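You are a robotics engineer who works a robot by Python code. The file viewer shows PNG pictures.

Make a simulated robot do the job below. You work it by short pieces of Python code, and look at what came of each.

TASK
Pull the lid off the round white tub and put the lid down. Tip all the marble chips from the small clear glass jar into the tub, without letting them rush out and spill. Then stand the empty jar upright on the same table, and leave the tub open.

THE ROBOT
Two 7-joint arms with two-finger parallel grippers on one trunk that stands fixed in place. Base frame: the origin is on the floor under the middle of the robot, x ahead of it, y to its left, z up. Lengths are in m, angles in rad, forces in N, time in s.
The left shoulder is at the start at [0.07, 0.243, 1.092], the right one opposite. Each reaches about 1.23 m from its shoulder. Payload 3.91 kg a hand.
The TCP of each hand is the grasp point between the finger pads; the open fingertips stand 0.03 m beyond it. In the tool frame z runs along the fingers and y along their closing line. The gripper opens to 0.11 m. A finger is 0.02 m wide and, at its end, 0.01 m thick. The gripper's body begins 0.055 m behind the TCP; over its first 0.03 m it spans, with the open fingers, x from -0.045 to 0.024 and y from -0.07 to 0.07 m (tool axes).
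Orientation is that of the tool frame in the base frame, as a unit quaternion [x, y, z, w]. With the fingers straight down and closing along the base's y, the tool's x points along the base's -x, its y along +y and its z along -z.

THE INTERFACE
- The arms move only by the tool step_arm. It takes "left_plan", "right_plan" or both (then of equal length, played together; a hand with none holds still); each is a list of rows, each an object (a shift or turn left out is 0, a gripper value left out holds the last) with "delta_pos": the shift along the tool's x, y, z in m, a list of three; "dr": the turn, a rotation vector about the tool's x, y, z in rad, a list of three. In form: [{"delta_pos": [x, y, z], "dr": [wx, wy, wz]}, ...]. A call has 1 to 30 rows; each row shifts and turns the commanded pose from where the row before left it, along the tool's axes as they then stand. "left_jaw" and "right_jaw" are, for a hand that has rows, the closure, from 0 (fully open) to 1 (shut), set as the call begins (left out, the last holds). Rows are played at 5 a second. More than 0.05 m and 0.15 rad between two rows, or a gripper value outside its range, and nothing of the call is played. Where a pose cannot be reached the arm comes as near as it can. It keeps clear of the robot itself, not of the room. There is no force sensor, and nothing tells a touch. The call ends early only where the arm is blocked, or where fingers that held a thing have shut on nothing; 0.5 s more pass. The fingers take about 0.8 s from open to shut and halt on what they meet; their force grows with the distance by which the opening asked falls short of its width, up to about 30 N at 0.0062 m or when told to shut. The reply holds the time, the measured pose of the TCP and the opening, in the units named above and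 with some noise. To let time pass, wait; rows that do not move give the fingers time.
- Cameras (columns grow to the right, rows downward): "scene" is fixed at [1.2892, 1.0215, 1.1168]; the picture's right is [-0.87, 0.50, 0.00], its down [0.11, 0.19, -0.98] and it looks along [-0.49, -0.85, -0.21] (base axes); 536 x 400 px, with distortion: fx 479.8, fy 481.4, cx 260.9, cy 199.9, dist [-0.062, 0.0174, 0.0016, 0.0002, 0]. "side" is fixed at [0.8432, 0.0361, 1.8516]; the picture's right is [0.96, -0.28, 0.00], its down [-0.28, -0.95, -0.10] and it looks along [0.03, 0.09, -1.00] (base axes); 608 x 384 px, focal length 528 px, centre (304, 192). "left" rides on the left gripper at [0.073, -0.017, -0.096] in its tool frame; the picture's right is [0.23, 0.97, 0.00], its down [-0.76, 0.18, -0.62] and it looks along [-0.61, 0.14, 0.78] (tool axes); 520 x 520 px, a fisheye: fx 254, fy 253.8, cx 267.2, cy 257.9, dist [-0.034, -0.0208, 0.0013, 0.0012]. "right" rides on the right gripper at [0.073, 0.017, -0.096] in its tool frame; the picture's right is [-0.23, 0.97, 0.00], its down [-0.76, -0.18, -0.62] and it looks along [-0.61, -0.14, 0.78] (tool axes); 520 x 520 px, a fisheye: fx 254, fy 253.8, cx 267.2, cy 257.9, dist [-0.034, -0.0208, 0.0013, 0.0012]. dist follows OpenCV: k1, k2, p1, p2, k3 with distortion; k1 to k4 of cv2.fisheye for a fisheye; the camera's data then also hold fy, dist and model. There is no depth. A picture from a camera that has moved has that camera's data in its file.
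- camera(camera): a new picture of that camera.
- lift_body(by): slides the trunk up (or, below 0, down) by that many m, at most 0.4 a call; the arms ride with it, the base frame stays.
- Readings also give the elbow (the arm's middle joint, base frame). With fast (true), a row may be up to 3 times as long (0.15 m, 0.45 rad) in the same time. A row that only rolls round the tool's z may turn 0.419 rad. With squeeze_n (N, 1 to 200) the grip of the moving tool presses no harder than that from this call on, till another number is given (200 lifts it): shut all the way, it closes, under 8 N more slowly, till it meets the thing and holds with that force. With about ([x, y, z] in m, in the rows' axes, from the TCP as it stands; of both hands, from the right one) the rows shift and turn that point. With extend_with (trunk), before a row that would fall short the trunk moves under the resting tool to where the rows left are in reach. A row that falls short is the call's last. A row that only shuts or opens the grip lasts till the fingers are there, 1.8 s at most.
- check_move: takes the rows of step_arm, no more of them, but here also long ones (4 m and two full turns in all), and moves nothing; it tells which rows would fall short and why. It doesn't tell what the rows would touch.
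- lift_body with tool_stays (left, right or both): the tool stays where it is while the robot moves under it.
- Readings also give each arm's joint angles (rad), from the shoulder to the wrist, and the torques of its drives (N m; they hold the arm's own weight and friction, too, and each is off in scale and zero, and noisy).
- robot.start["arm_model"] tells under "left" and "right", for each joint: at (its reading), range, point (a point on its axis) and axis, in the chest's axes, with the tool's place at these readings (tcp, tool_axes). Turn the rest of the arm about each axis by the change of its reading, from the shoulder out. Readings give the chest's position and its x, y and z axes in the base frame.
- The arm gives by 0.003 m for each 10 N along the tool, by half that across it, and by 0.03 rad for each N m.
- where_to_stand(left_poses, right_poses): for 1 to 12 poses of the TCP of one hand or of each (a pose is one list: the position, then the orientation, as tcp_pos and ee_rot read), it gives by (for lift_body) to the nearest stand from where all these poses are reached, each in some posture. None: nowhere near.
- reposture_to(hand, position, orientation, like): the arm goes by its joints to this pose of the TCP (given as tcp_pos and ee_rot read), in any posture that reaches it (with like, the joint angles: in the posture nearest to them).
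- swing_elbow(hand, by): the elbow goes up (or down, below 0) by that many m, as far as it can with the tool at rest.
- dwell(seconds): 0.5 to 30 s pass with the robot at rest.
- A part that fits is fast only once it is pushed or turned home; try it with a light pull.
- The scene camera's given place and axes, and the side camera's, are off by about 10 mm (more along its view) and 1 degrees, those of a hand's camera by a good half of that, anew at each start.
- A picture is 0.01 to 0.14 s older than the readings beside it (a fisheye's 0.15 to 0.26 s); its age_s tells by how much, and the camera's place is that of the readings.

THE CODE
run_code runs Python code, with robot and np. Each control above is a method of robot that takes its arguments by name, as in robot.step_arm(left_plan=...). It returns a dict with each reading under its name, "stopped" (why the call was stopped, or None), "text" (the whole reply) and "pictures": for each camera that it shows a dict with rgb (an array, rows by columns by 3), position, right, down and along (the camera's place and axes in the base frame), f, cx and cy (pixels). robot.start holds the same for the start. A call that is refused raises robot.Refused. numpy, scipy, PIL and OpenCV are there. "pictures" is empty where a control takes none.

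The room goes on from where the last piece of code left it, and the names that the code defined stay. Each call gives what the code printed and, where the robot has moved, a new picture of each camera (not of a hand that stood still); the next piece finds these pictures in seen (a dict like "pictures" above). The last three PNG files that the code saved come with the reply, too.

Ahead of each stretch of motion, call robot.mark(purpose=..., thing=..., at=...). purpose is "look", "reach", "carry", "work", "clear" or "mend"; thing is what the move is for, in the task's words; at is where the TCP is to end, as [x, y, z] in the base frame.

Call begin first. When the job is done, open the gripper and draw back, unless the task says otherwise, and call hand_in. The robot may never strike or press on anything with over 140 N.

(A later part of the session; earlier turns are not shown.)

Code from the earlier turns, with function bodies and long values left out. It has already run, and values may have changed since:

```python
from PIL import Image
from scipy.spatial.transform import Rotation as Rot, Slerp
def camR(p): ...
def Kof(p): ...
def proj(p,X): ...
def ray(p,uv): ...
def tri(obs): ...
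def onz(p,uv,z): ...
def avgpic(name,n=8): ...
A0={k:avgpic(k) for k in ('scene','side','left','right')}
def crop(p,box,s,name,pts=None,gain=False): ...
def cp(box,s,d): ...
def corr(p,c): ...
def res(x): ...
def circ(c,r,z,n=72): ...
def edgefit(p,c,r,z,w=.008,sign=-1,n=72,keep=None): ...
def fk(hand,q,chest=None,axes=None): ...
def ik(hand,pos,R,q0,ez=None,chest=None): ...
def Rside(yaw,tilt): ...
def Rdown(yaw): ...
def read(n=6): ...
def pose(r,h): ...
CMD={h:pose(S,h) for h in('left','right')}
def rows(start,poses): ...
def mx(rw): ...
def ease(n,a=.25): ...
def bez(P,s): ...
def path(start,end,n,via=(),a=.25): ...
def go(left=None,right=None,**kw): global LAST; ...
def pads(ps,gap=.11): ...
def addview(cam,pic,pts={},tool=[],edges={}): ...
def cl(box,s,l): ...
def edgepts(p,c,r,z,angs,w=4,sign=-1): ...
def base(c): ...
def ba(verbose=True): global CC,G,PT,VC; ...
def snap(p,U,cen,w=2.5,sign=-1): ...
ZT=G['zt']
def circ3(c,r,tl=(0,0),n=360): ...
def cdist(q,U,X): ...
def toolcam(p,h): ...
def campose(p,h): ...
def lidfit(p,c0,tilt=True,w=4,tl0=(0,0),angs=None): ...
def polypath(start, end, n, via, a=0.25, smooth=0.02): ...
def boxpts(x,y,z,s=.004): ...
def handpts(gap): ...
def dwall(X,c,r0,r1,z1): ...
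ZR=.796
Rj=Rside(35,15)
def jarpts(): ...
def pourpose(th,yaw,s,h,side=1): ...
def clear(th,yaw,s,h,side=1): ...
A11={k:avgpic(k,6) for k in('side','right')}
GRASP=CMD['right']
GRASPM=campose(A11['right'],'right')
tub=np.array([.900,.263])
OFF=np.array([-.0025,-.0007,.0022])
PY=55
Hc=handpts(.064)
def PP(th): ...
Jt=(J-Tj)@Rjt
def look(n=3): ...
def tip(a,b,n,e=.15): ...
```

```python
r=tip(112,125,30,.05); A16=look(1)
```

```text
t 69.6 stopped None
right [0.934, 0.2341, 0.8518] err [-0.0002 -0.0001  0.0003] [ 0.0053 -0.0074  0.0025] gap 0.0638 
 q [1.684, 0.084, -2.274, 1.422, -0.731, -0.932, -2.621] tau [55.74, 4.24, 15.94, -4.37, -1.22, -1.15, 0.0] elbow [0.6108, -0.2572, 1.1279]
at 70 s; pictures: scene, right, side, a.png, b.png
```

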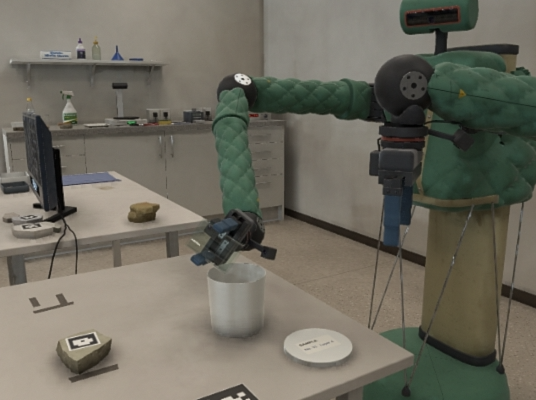

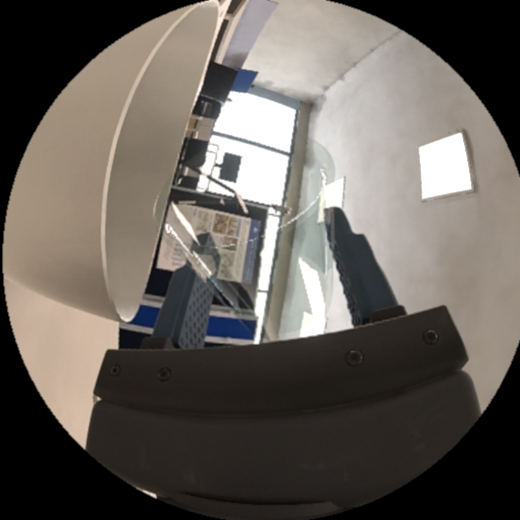

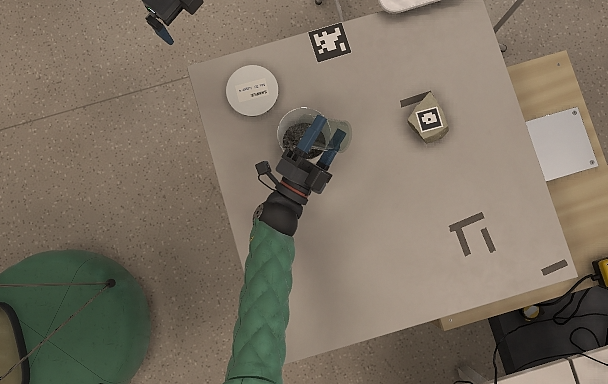

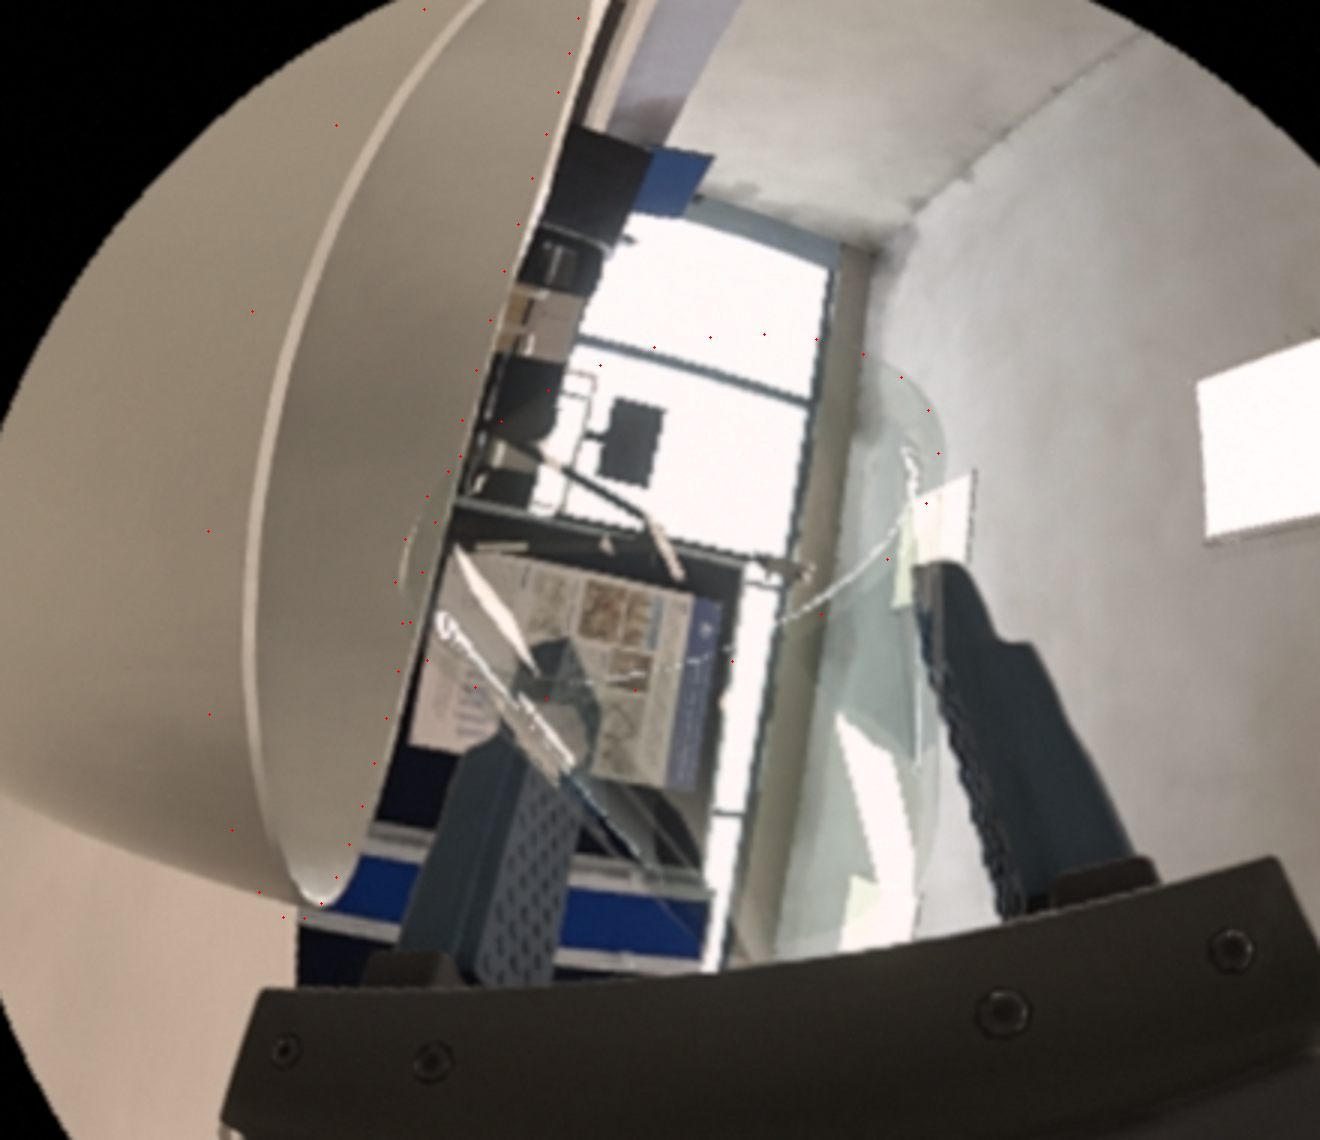

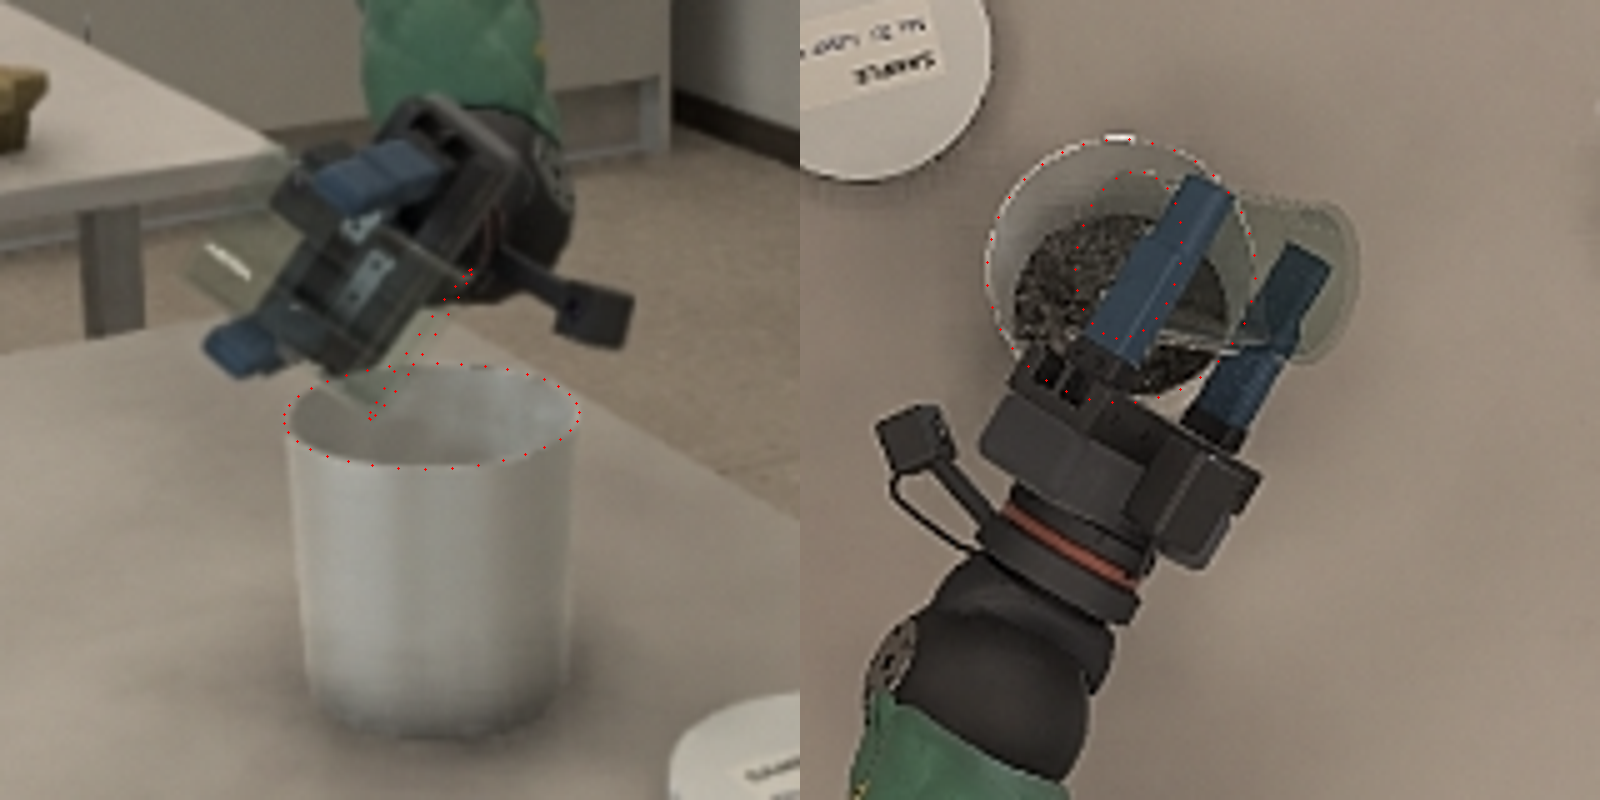

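```python
A17={k:avgpic(k,8) for k in('scene','side','right')}
crop(A17['right'],(140,120,350,350),5,'a.png')
Image.fromarray(np.hstack([crop(A17['scene'],(178,210,258,290),10,None,gain=True),crop(A17['side'],(280,98,360,178),10,None,gain=True)])).save('b.png')
p0=CMD['right'][0]; pe=GRASP[0]+[0,0,.0003]; BACK=[]
def sm(u): u=np.clip(u,0,1); return u*u*(3-2*u)
N=28; ee=ease(N,.3); er=np.r_[ease(21,.2),np.ones(N-21)]
for s,u in zip(ee,er):
    BACK.append((bez([p0,p0+[.05,-.035,.04],pe+[.03,.06,.17],pe+[0,0,.05],pe],s),pourpose(125*(1-u),PY+(35-PY)*sm(s/.9),0,0)[0][1]))
print(mx(rows(CMD['right'],BACK)))
print([float(round(dwall(p+OFF+np.vstack([Hc,Jt])@R.T,tub,.0478,.0545,ZR),3)) for p,R in BACK])
print([float(round((p+OFF+Jt@R.T)[:,2].min()-ZT,4)) for p,R in BACK])
print(robot.check_move(right_plan=rows(CMD['right'],BACK))['text'])
```

```text
(28, np.float64(0.0187), np.float64(0.1331))
[0.01, 0.01, 0.011, 0.012, 0.014, 0.017, 0.025, 0.036, 0.045, 0.053, 0.059, 0.065, 0.073, 0.081, 0.089, 0.098, 0.107, 0.117, 0.126, 0.134, 0.141, 0.145, 0.148, 0.15, 0.15, 0.151, 0.151, 0.151]
[0.1102, 0.1127, 0.1171, 0.1237, 0.1322, 0.1416, 0.1507, 0.1487, 0.146, 0.142, 0.1369, 0.1306, 0.1232, 0.1149, 0.1057, 0.0959, 0.0857, 0.0747, 0.0627, 0.0497, 0.0374, 0.0267, 0.0181, 0.0115, 0.0066, 0.0034, 0.0015, 0.0009]
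every row is in reach
at 70 s; pictures: scene, side, a.png, b.png
```

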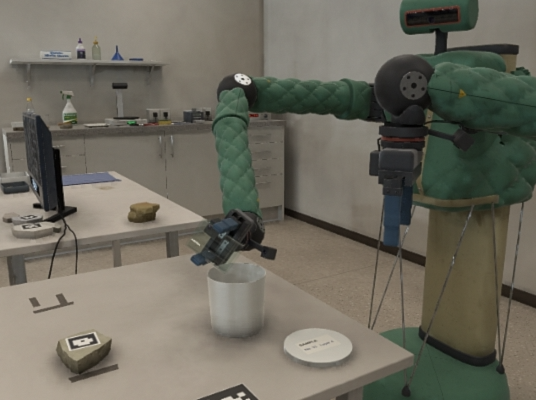

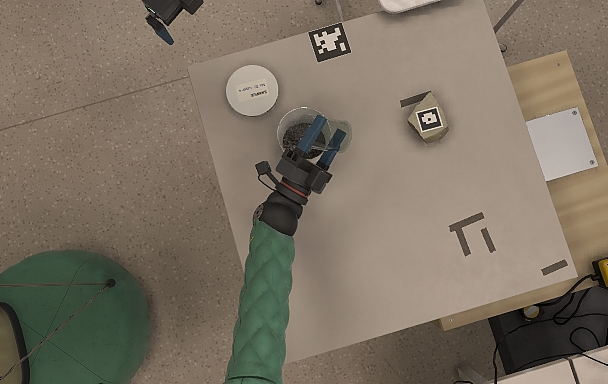

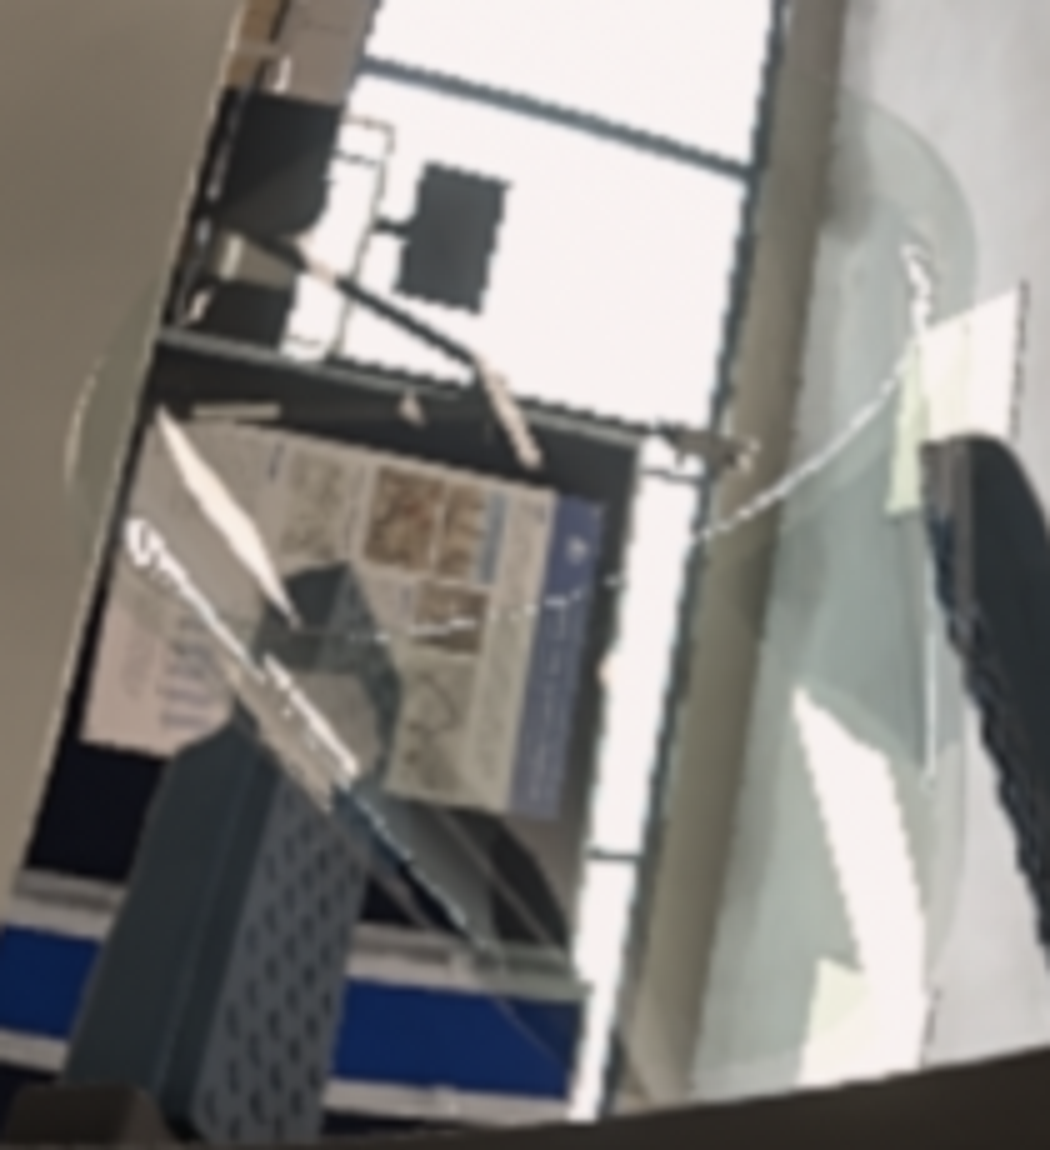

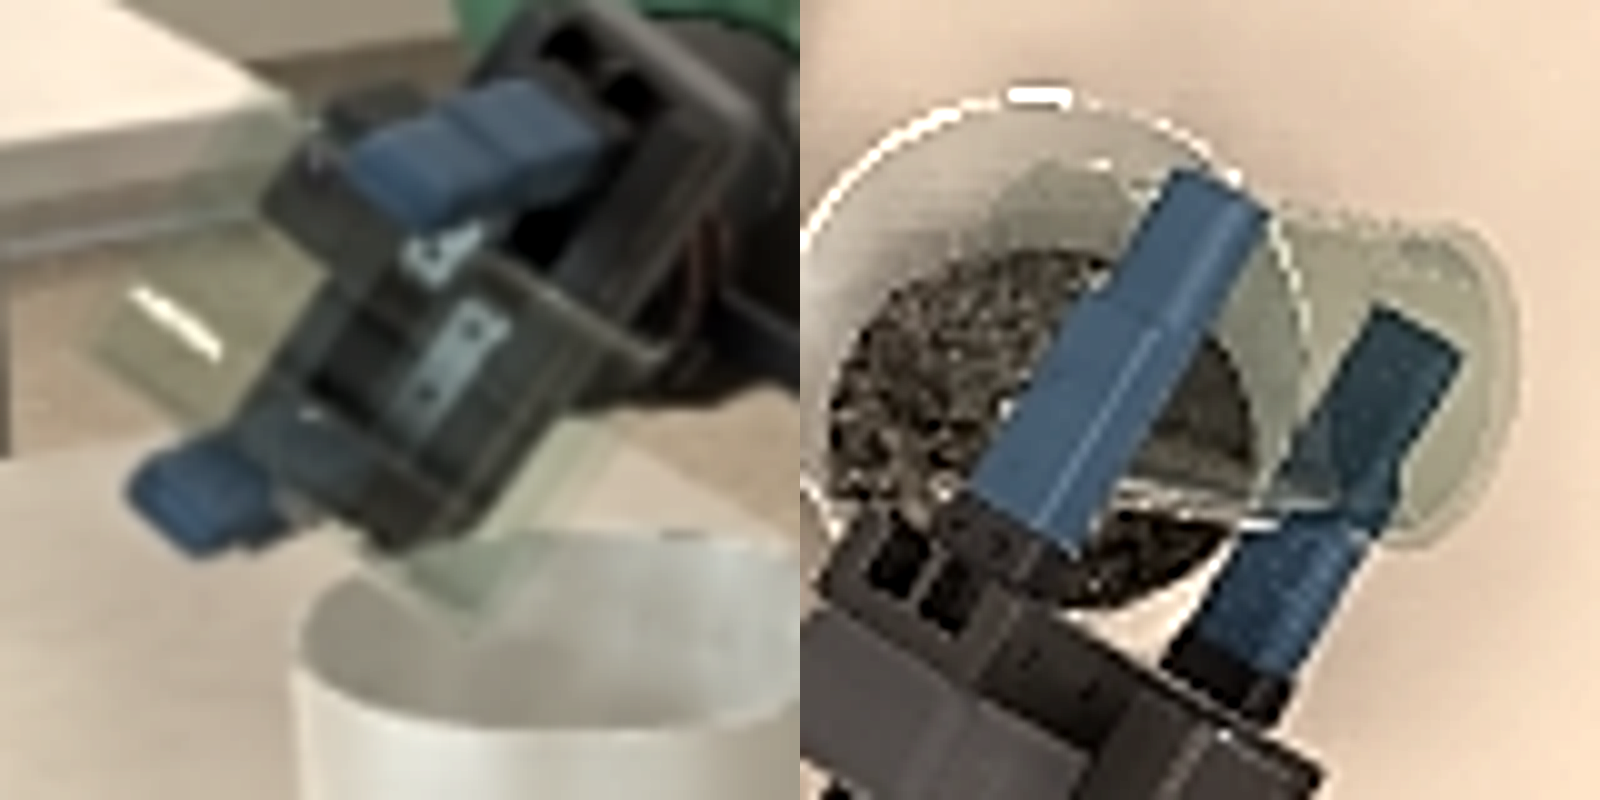

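```python
pe=GRASP[0].copy(); BACK=[]
for s,u in zip(ee,er):
    BACK.append((bez([p0,p0+[.05,-.035,.06],pe+[.03,.06,.16],pe+[0,0,.05],pe],s),pourpose(125*(1-u),PY+(35-PY)*sm(s/.9),0,0)[0][1]))
print(mx(rows(CMD['right'],BACK)),min(dwall(p+OFF+np.vstack([Hc,Jt])@R.T,tub,.0478,.0545,ZR) for p,R in BACK))
robot.mark(purpose='carry',thing='empty glass jar',at=GRASPM[0].tolist())
r=go(right=BACK); S18=r
A18={k:avgpic(k,6) for k in('scene','side','right')}
ps=campose(A18['right'],'right'); print(ps[0]-GRASPM[0],Rot.from_matrix(ps[1]@GRASPM[1].T).as_rotvec())
Image.fromarray(np.hstack([crop(A11['right'],(130,110,370,360),3,None),crop(A18['right'],(130,110,370,360),3,None)])).save('a.png')
```

```text
(28, np.float64(0.0192), np.float64(0.1331)) 0.009939608570939897
t 75.3 stopped None
right [0.8972, 0.0078, 0.7301] err [ 0.0006 -0.0009  0.0018] [ 0.0049 -0.0029  0.0017] gap 0.0638 
 q [1.185, 0.604, -1.632, 1.677, -0.272, -0.501, -1.527] tau [44.43, 6.31, 17.3, 3.85, -0.64, -0.07, 0.21] elbow [0.5012, -0.5181, 0.9176]
[ 0.0039  0.0001 -0.0003] [ 0.0062 -0.0059 -0.0012]
at 75 s; pictures: scene, right, side, a.png
```

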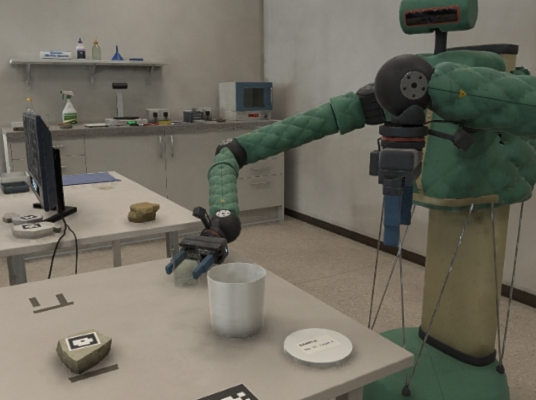

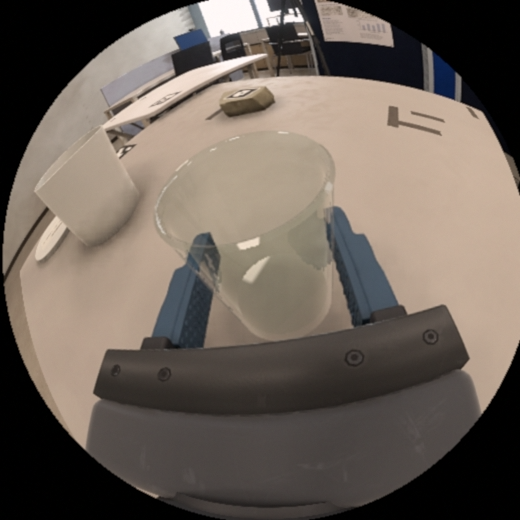

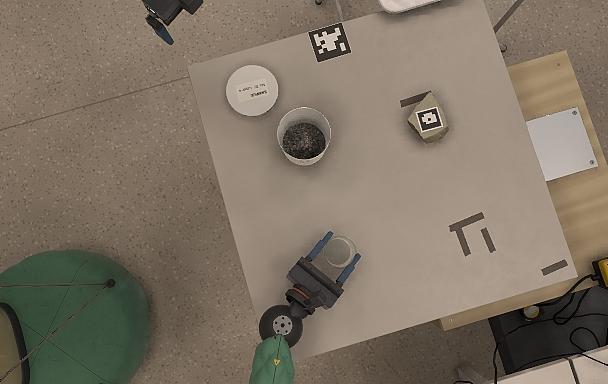

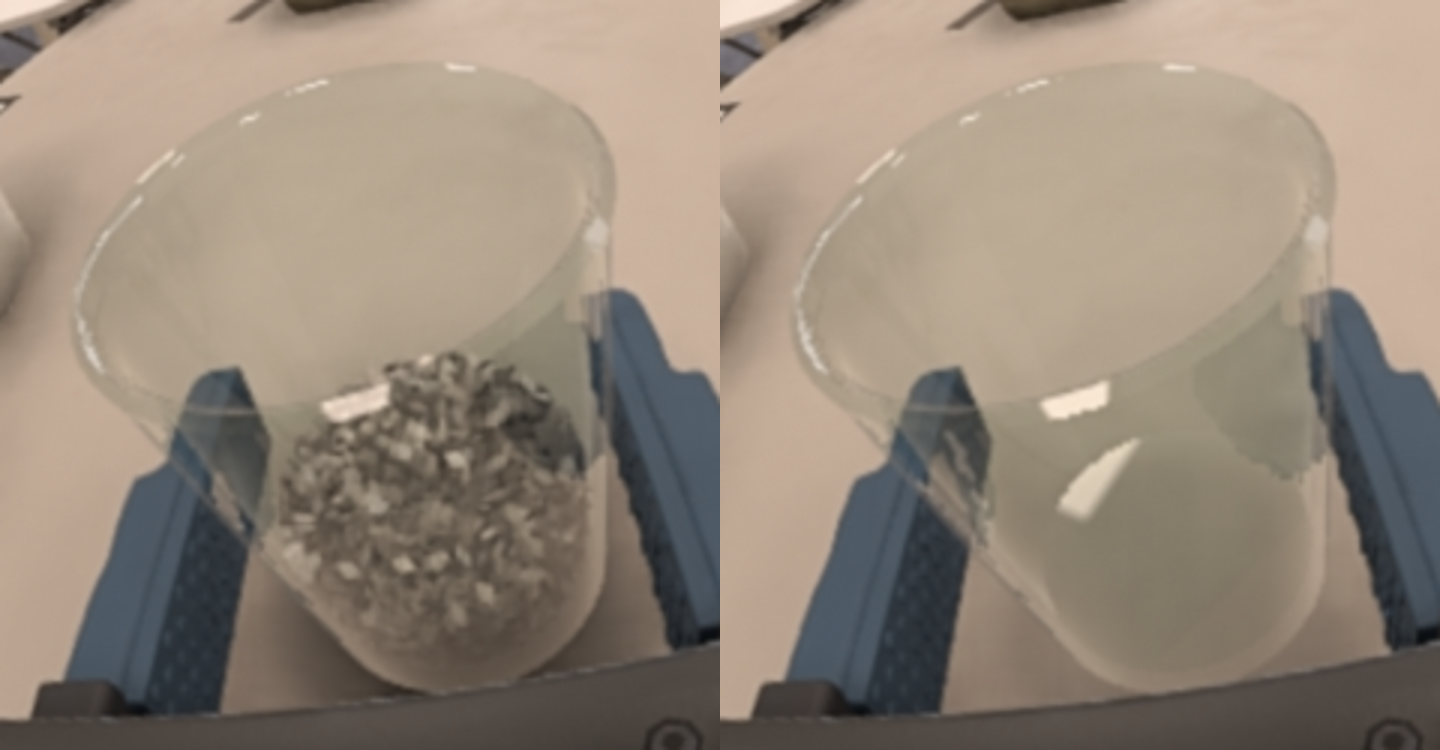

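```python
p0=CMD['right'][0]; pe=p0-Rj[:,2]*.13+[0,0,.11]
robot.mark(purpose='clear',thing='empty glass jar',at=pe.tolist())
r=go(right=[CMD['right']],right_jaw=0)
assert r['right_finger_gap']>.1
r=go(right=path(CMD['right'],(pe,Rj),10,via=[p0-Rj[:,2]*.10],a=.35))
A19={k:avgpic(k,8) for k in('scene','side','right')}
crop(A19['side'],(160,0,608,384),3,'a.png')
crop(A19['scene'],(0,200,440,400),3,'b.png')
d=np.abs(A19['side']['frgb']/A19['side']['frgb'].mean((0,1))*A0['side']['frgb'].mean((0,1))-A0['side']['frgb']).mean(2)
Image.fromarray(np.clip(d*8,0,255).astype(np.uint8)).resize((1216,768)).save('c.png')
```

```text
t 76.1 stopped None
right [0.8964, 0.0082, 0.7285] err [-0.0002 -0.0005  0.0002] [ 0.0003 -0.0031  0.0004] gap 0.1098 
 q [1.185, 0.604, -1.635, 1.677, -0.271, -0.501, -1.529] tau [45.44, 4.58, 18.9, 3.12, -0.94, -0.2, 0.16] elbow [0.5012, -0.5181, 0.9176]
t 78.5 stopped None
right [0.794, -0.0637, 0.8721] err [ 0.0003 -0.0004  0.0001] [-0.0002 -0.0016  0.0007] gap 0.1098 
 q [1.407, 0.85, -1.714, 2.075, -0.044, -0.634, -1.616] tau [39.84, 5.62, 19.94, 2.36, -1.2, 0.1, 0.07] elbow [0.4496, -0.6273, 1.0215]
at 79 s; pictures: scene, right, side, a.png, b.png, c.png
```

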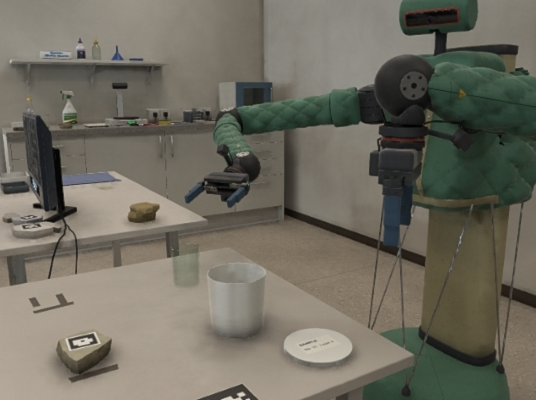

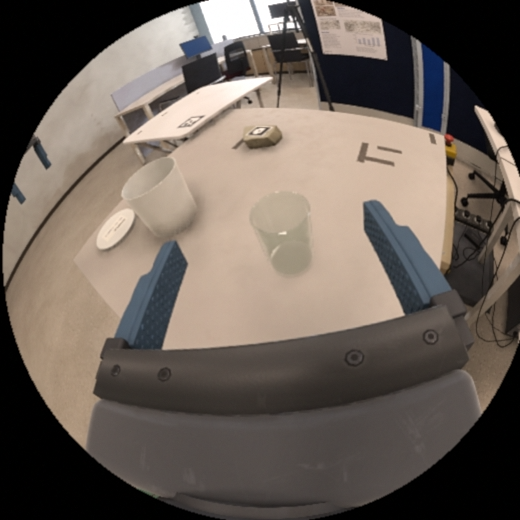

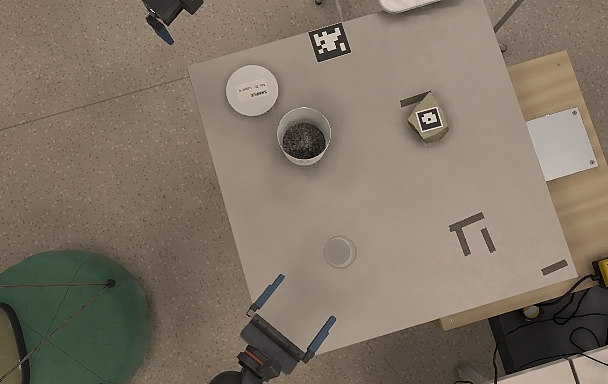

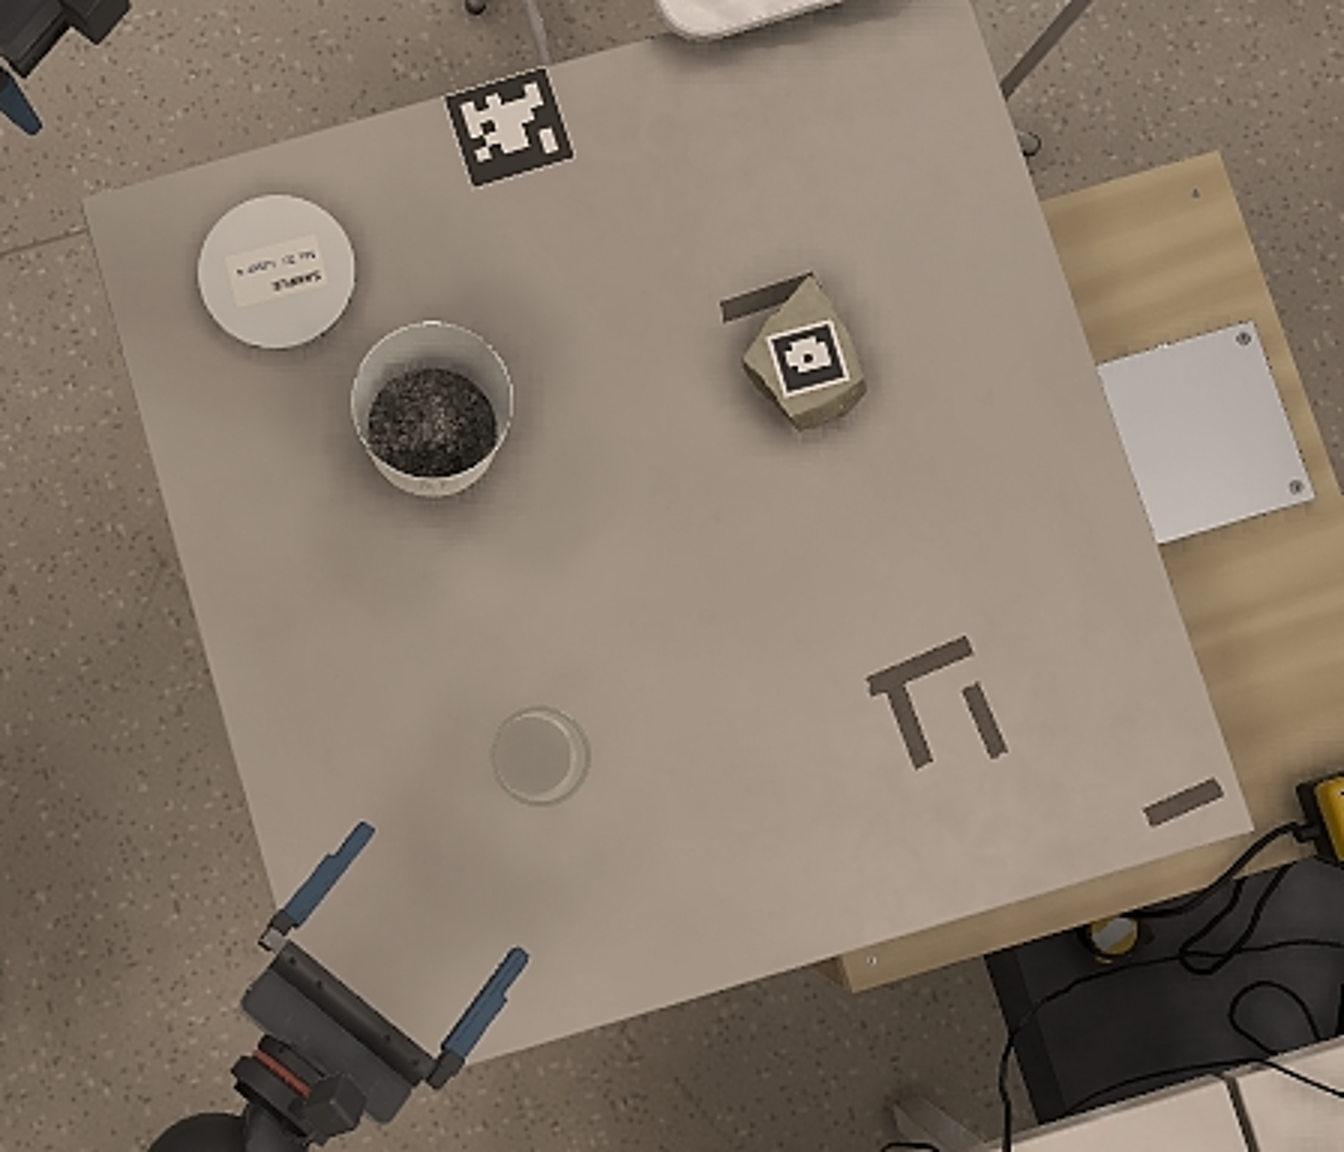

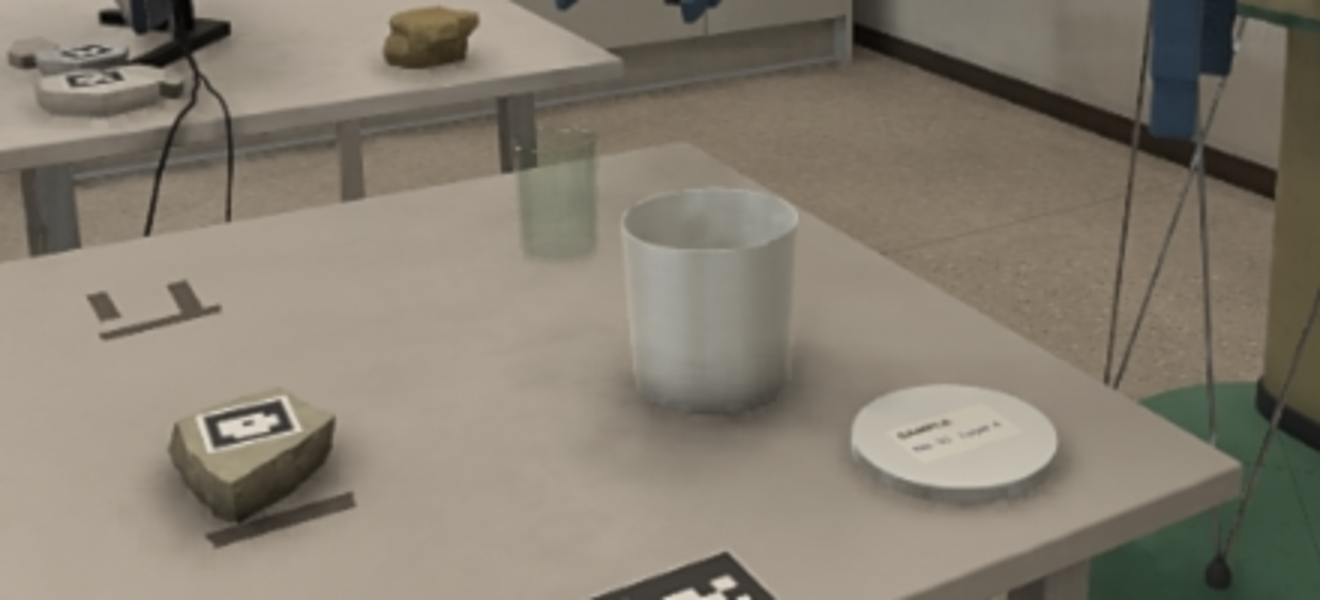

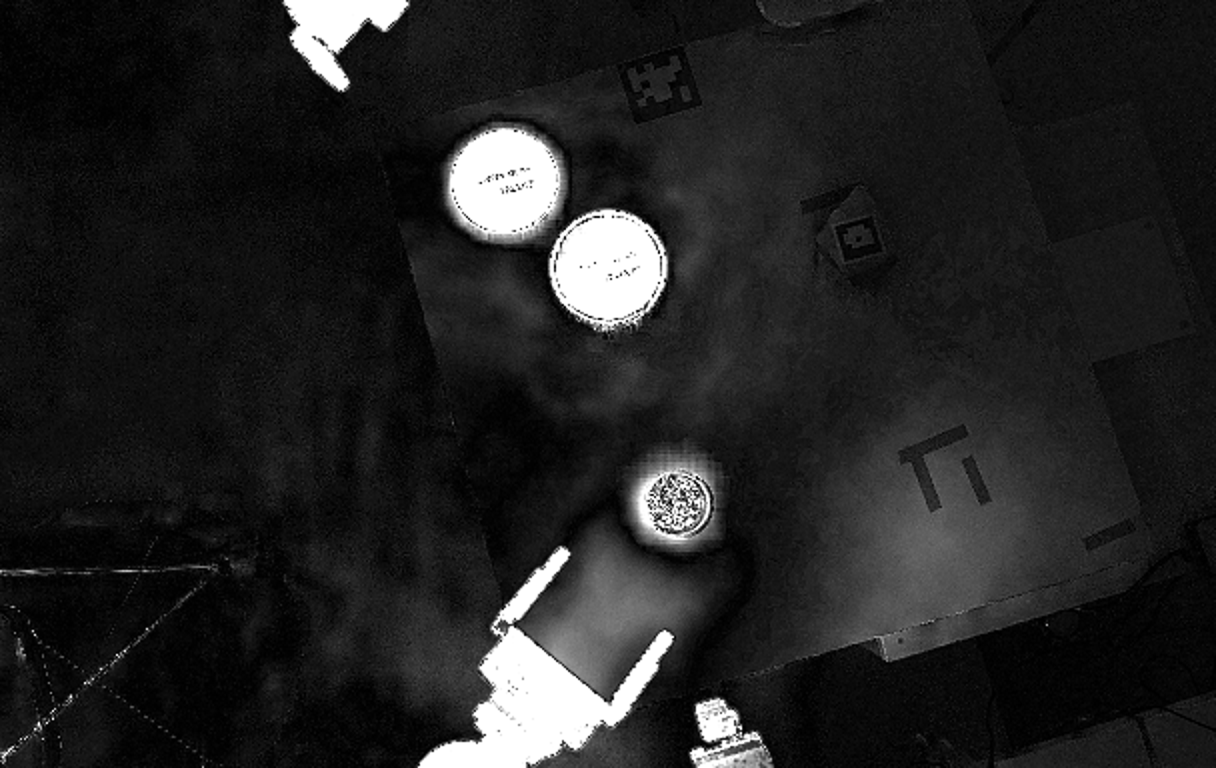

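Request:
hand_in()

```text
Handed in.
```

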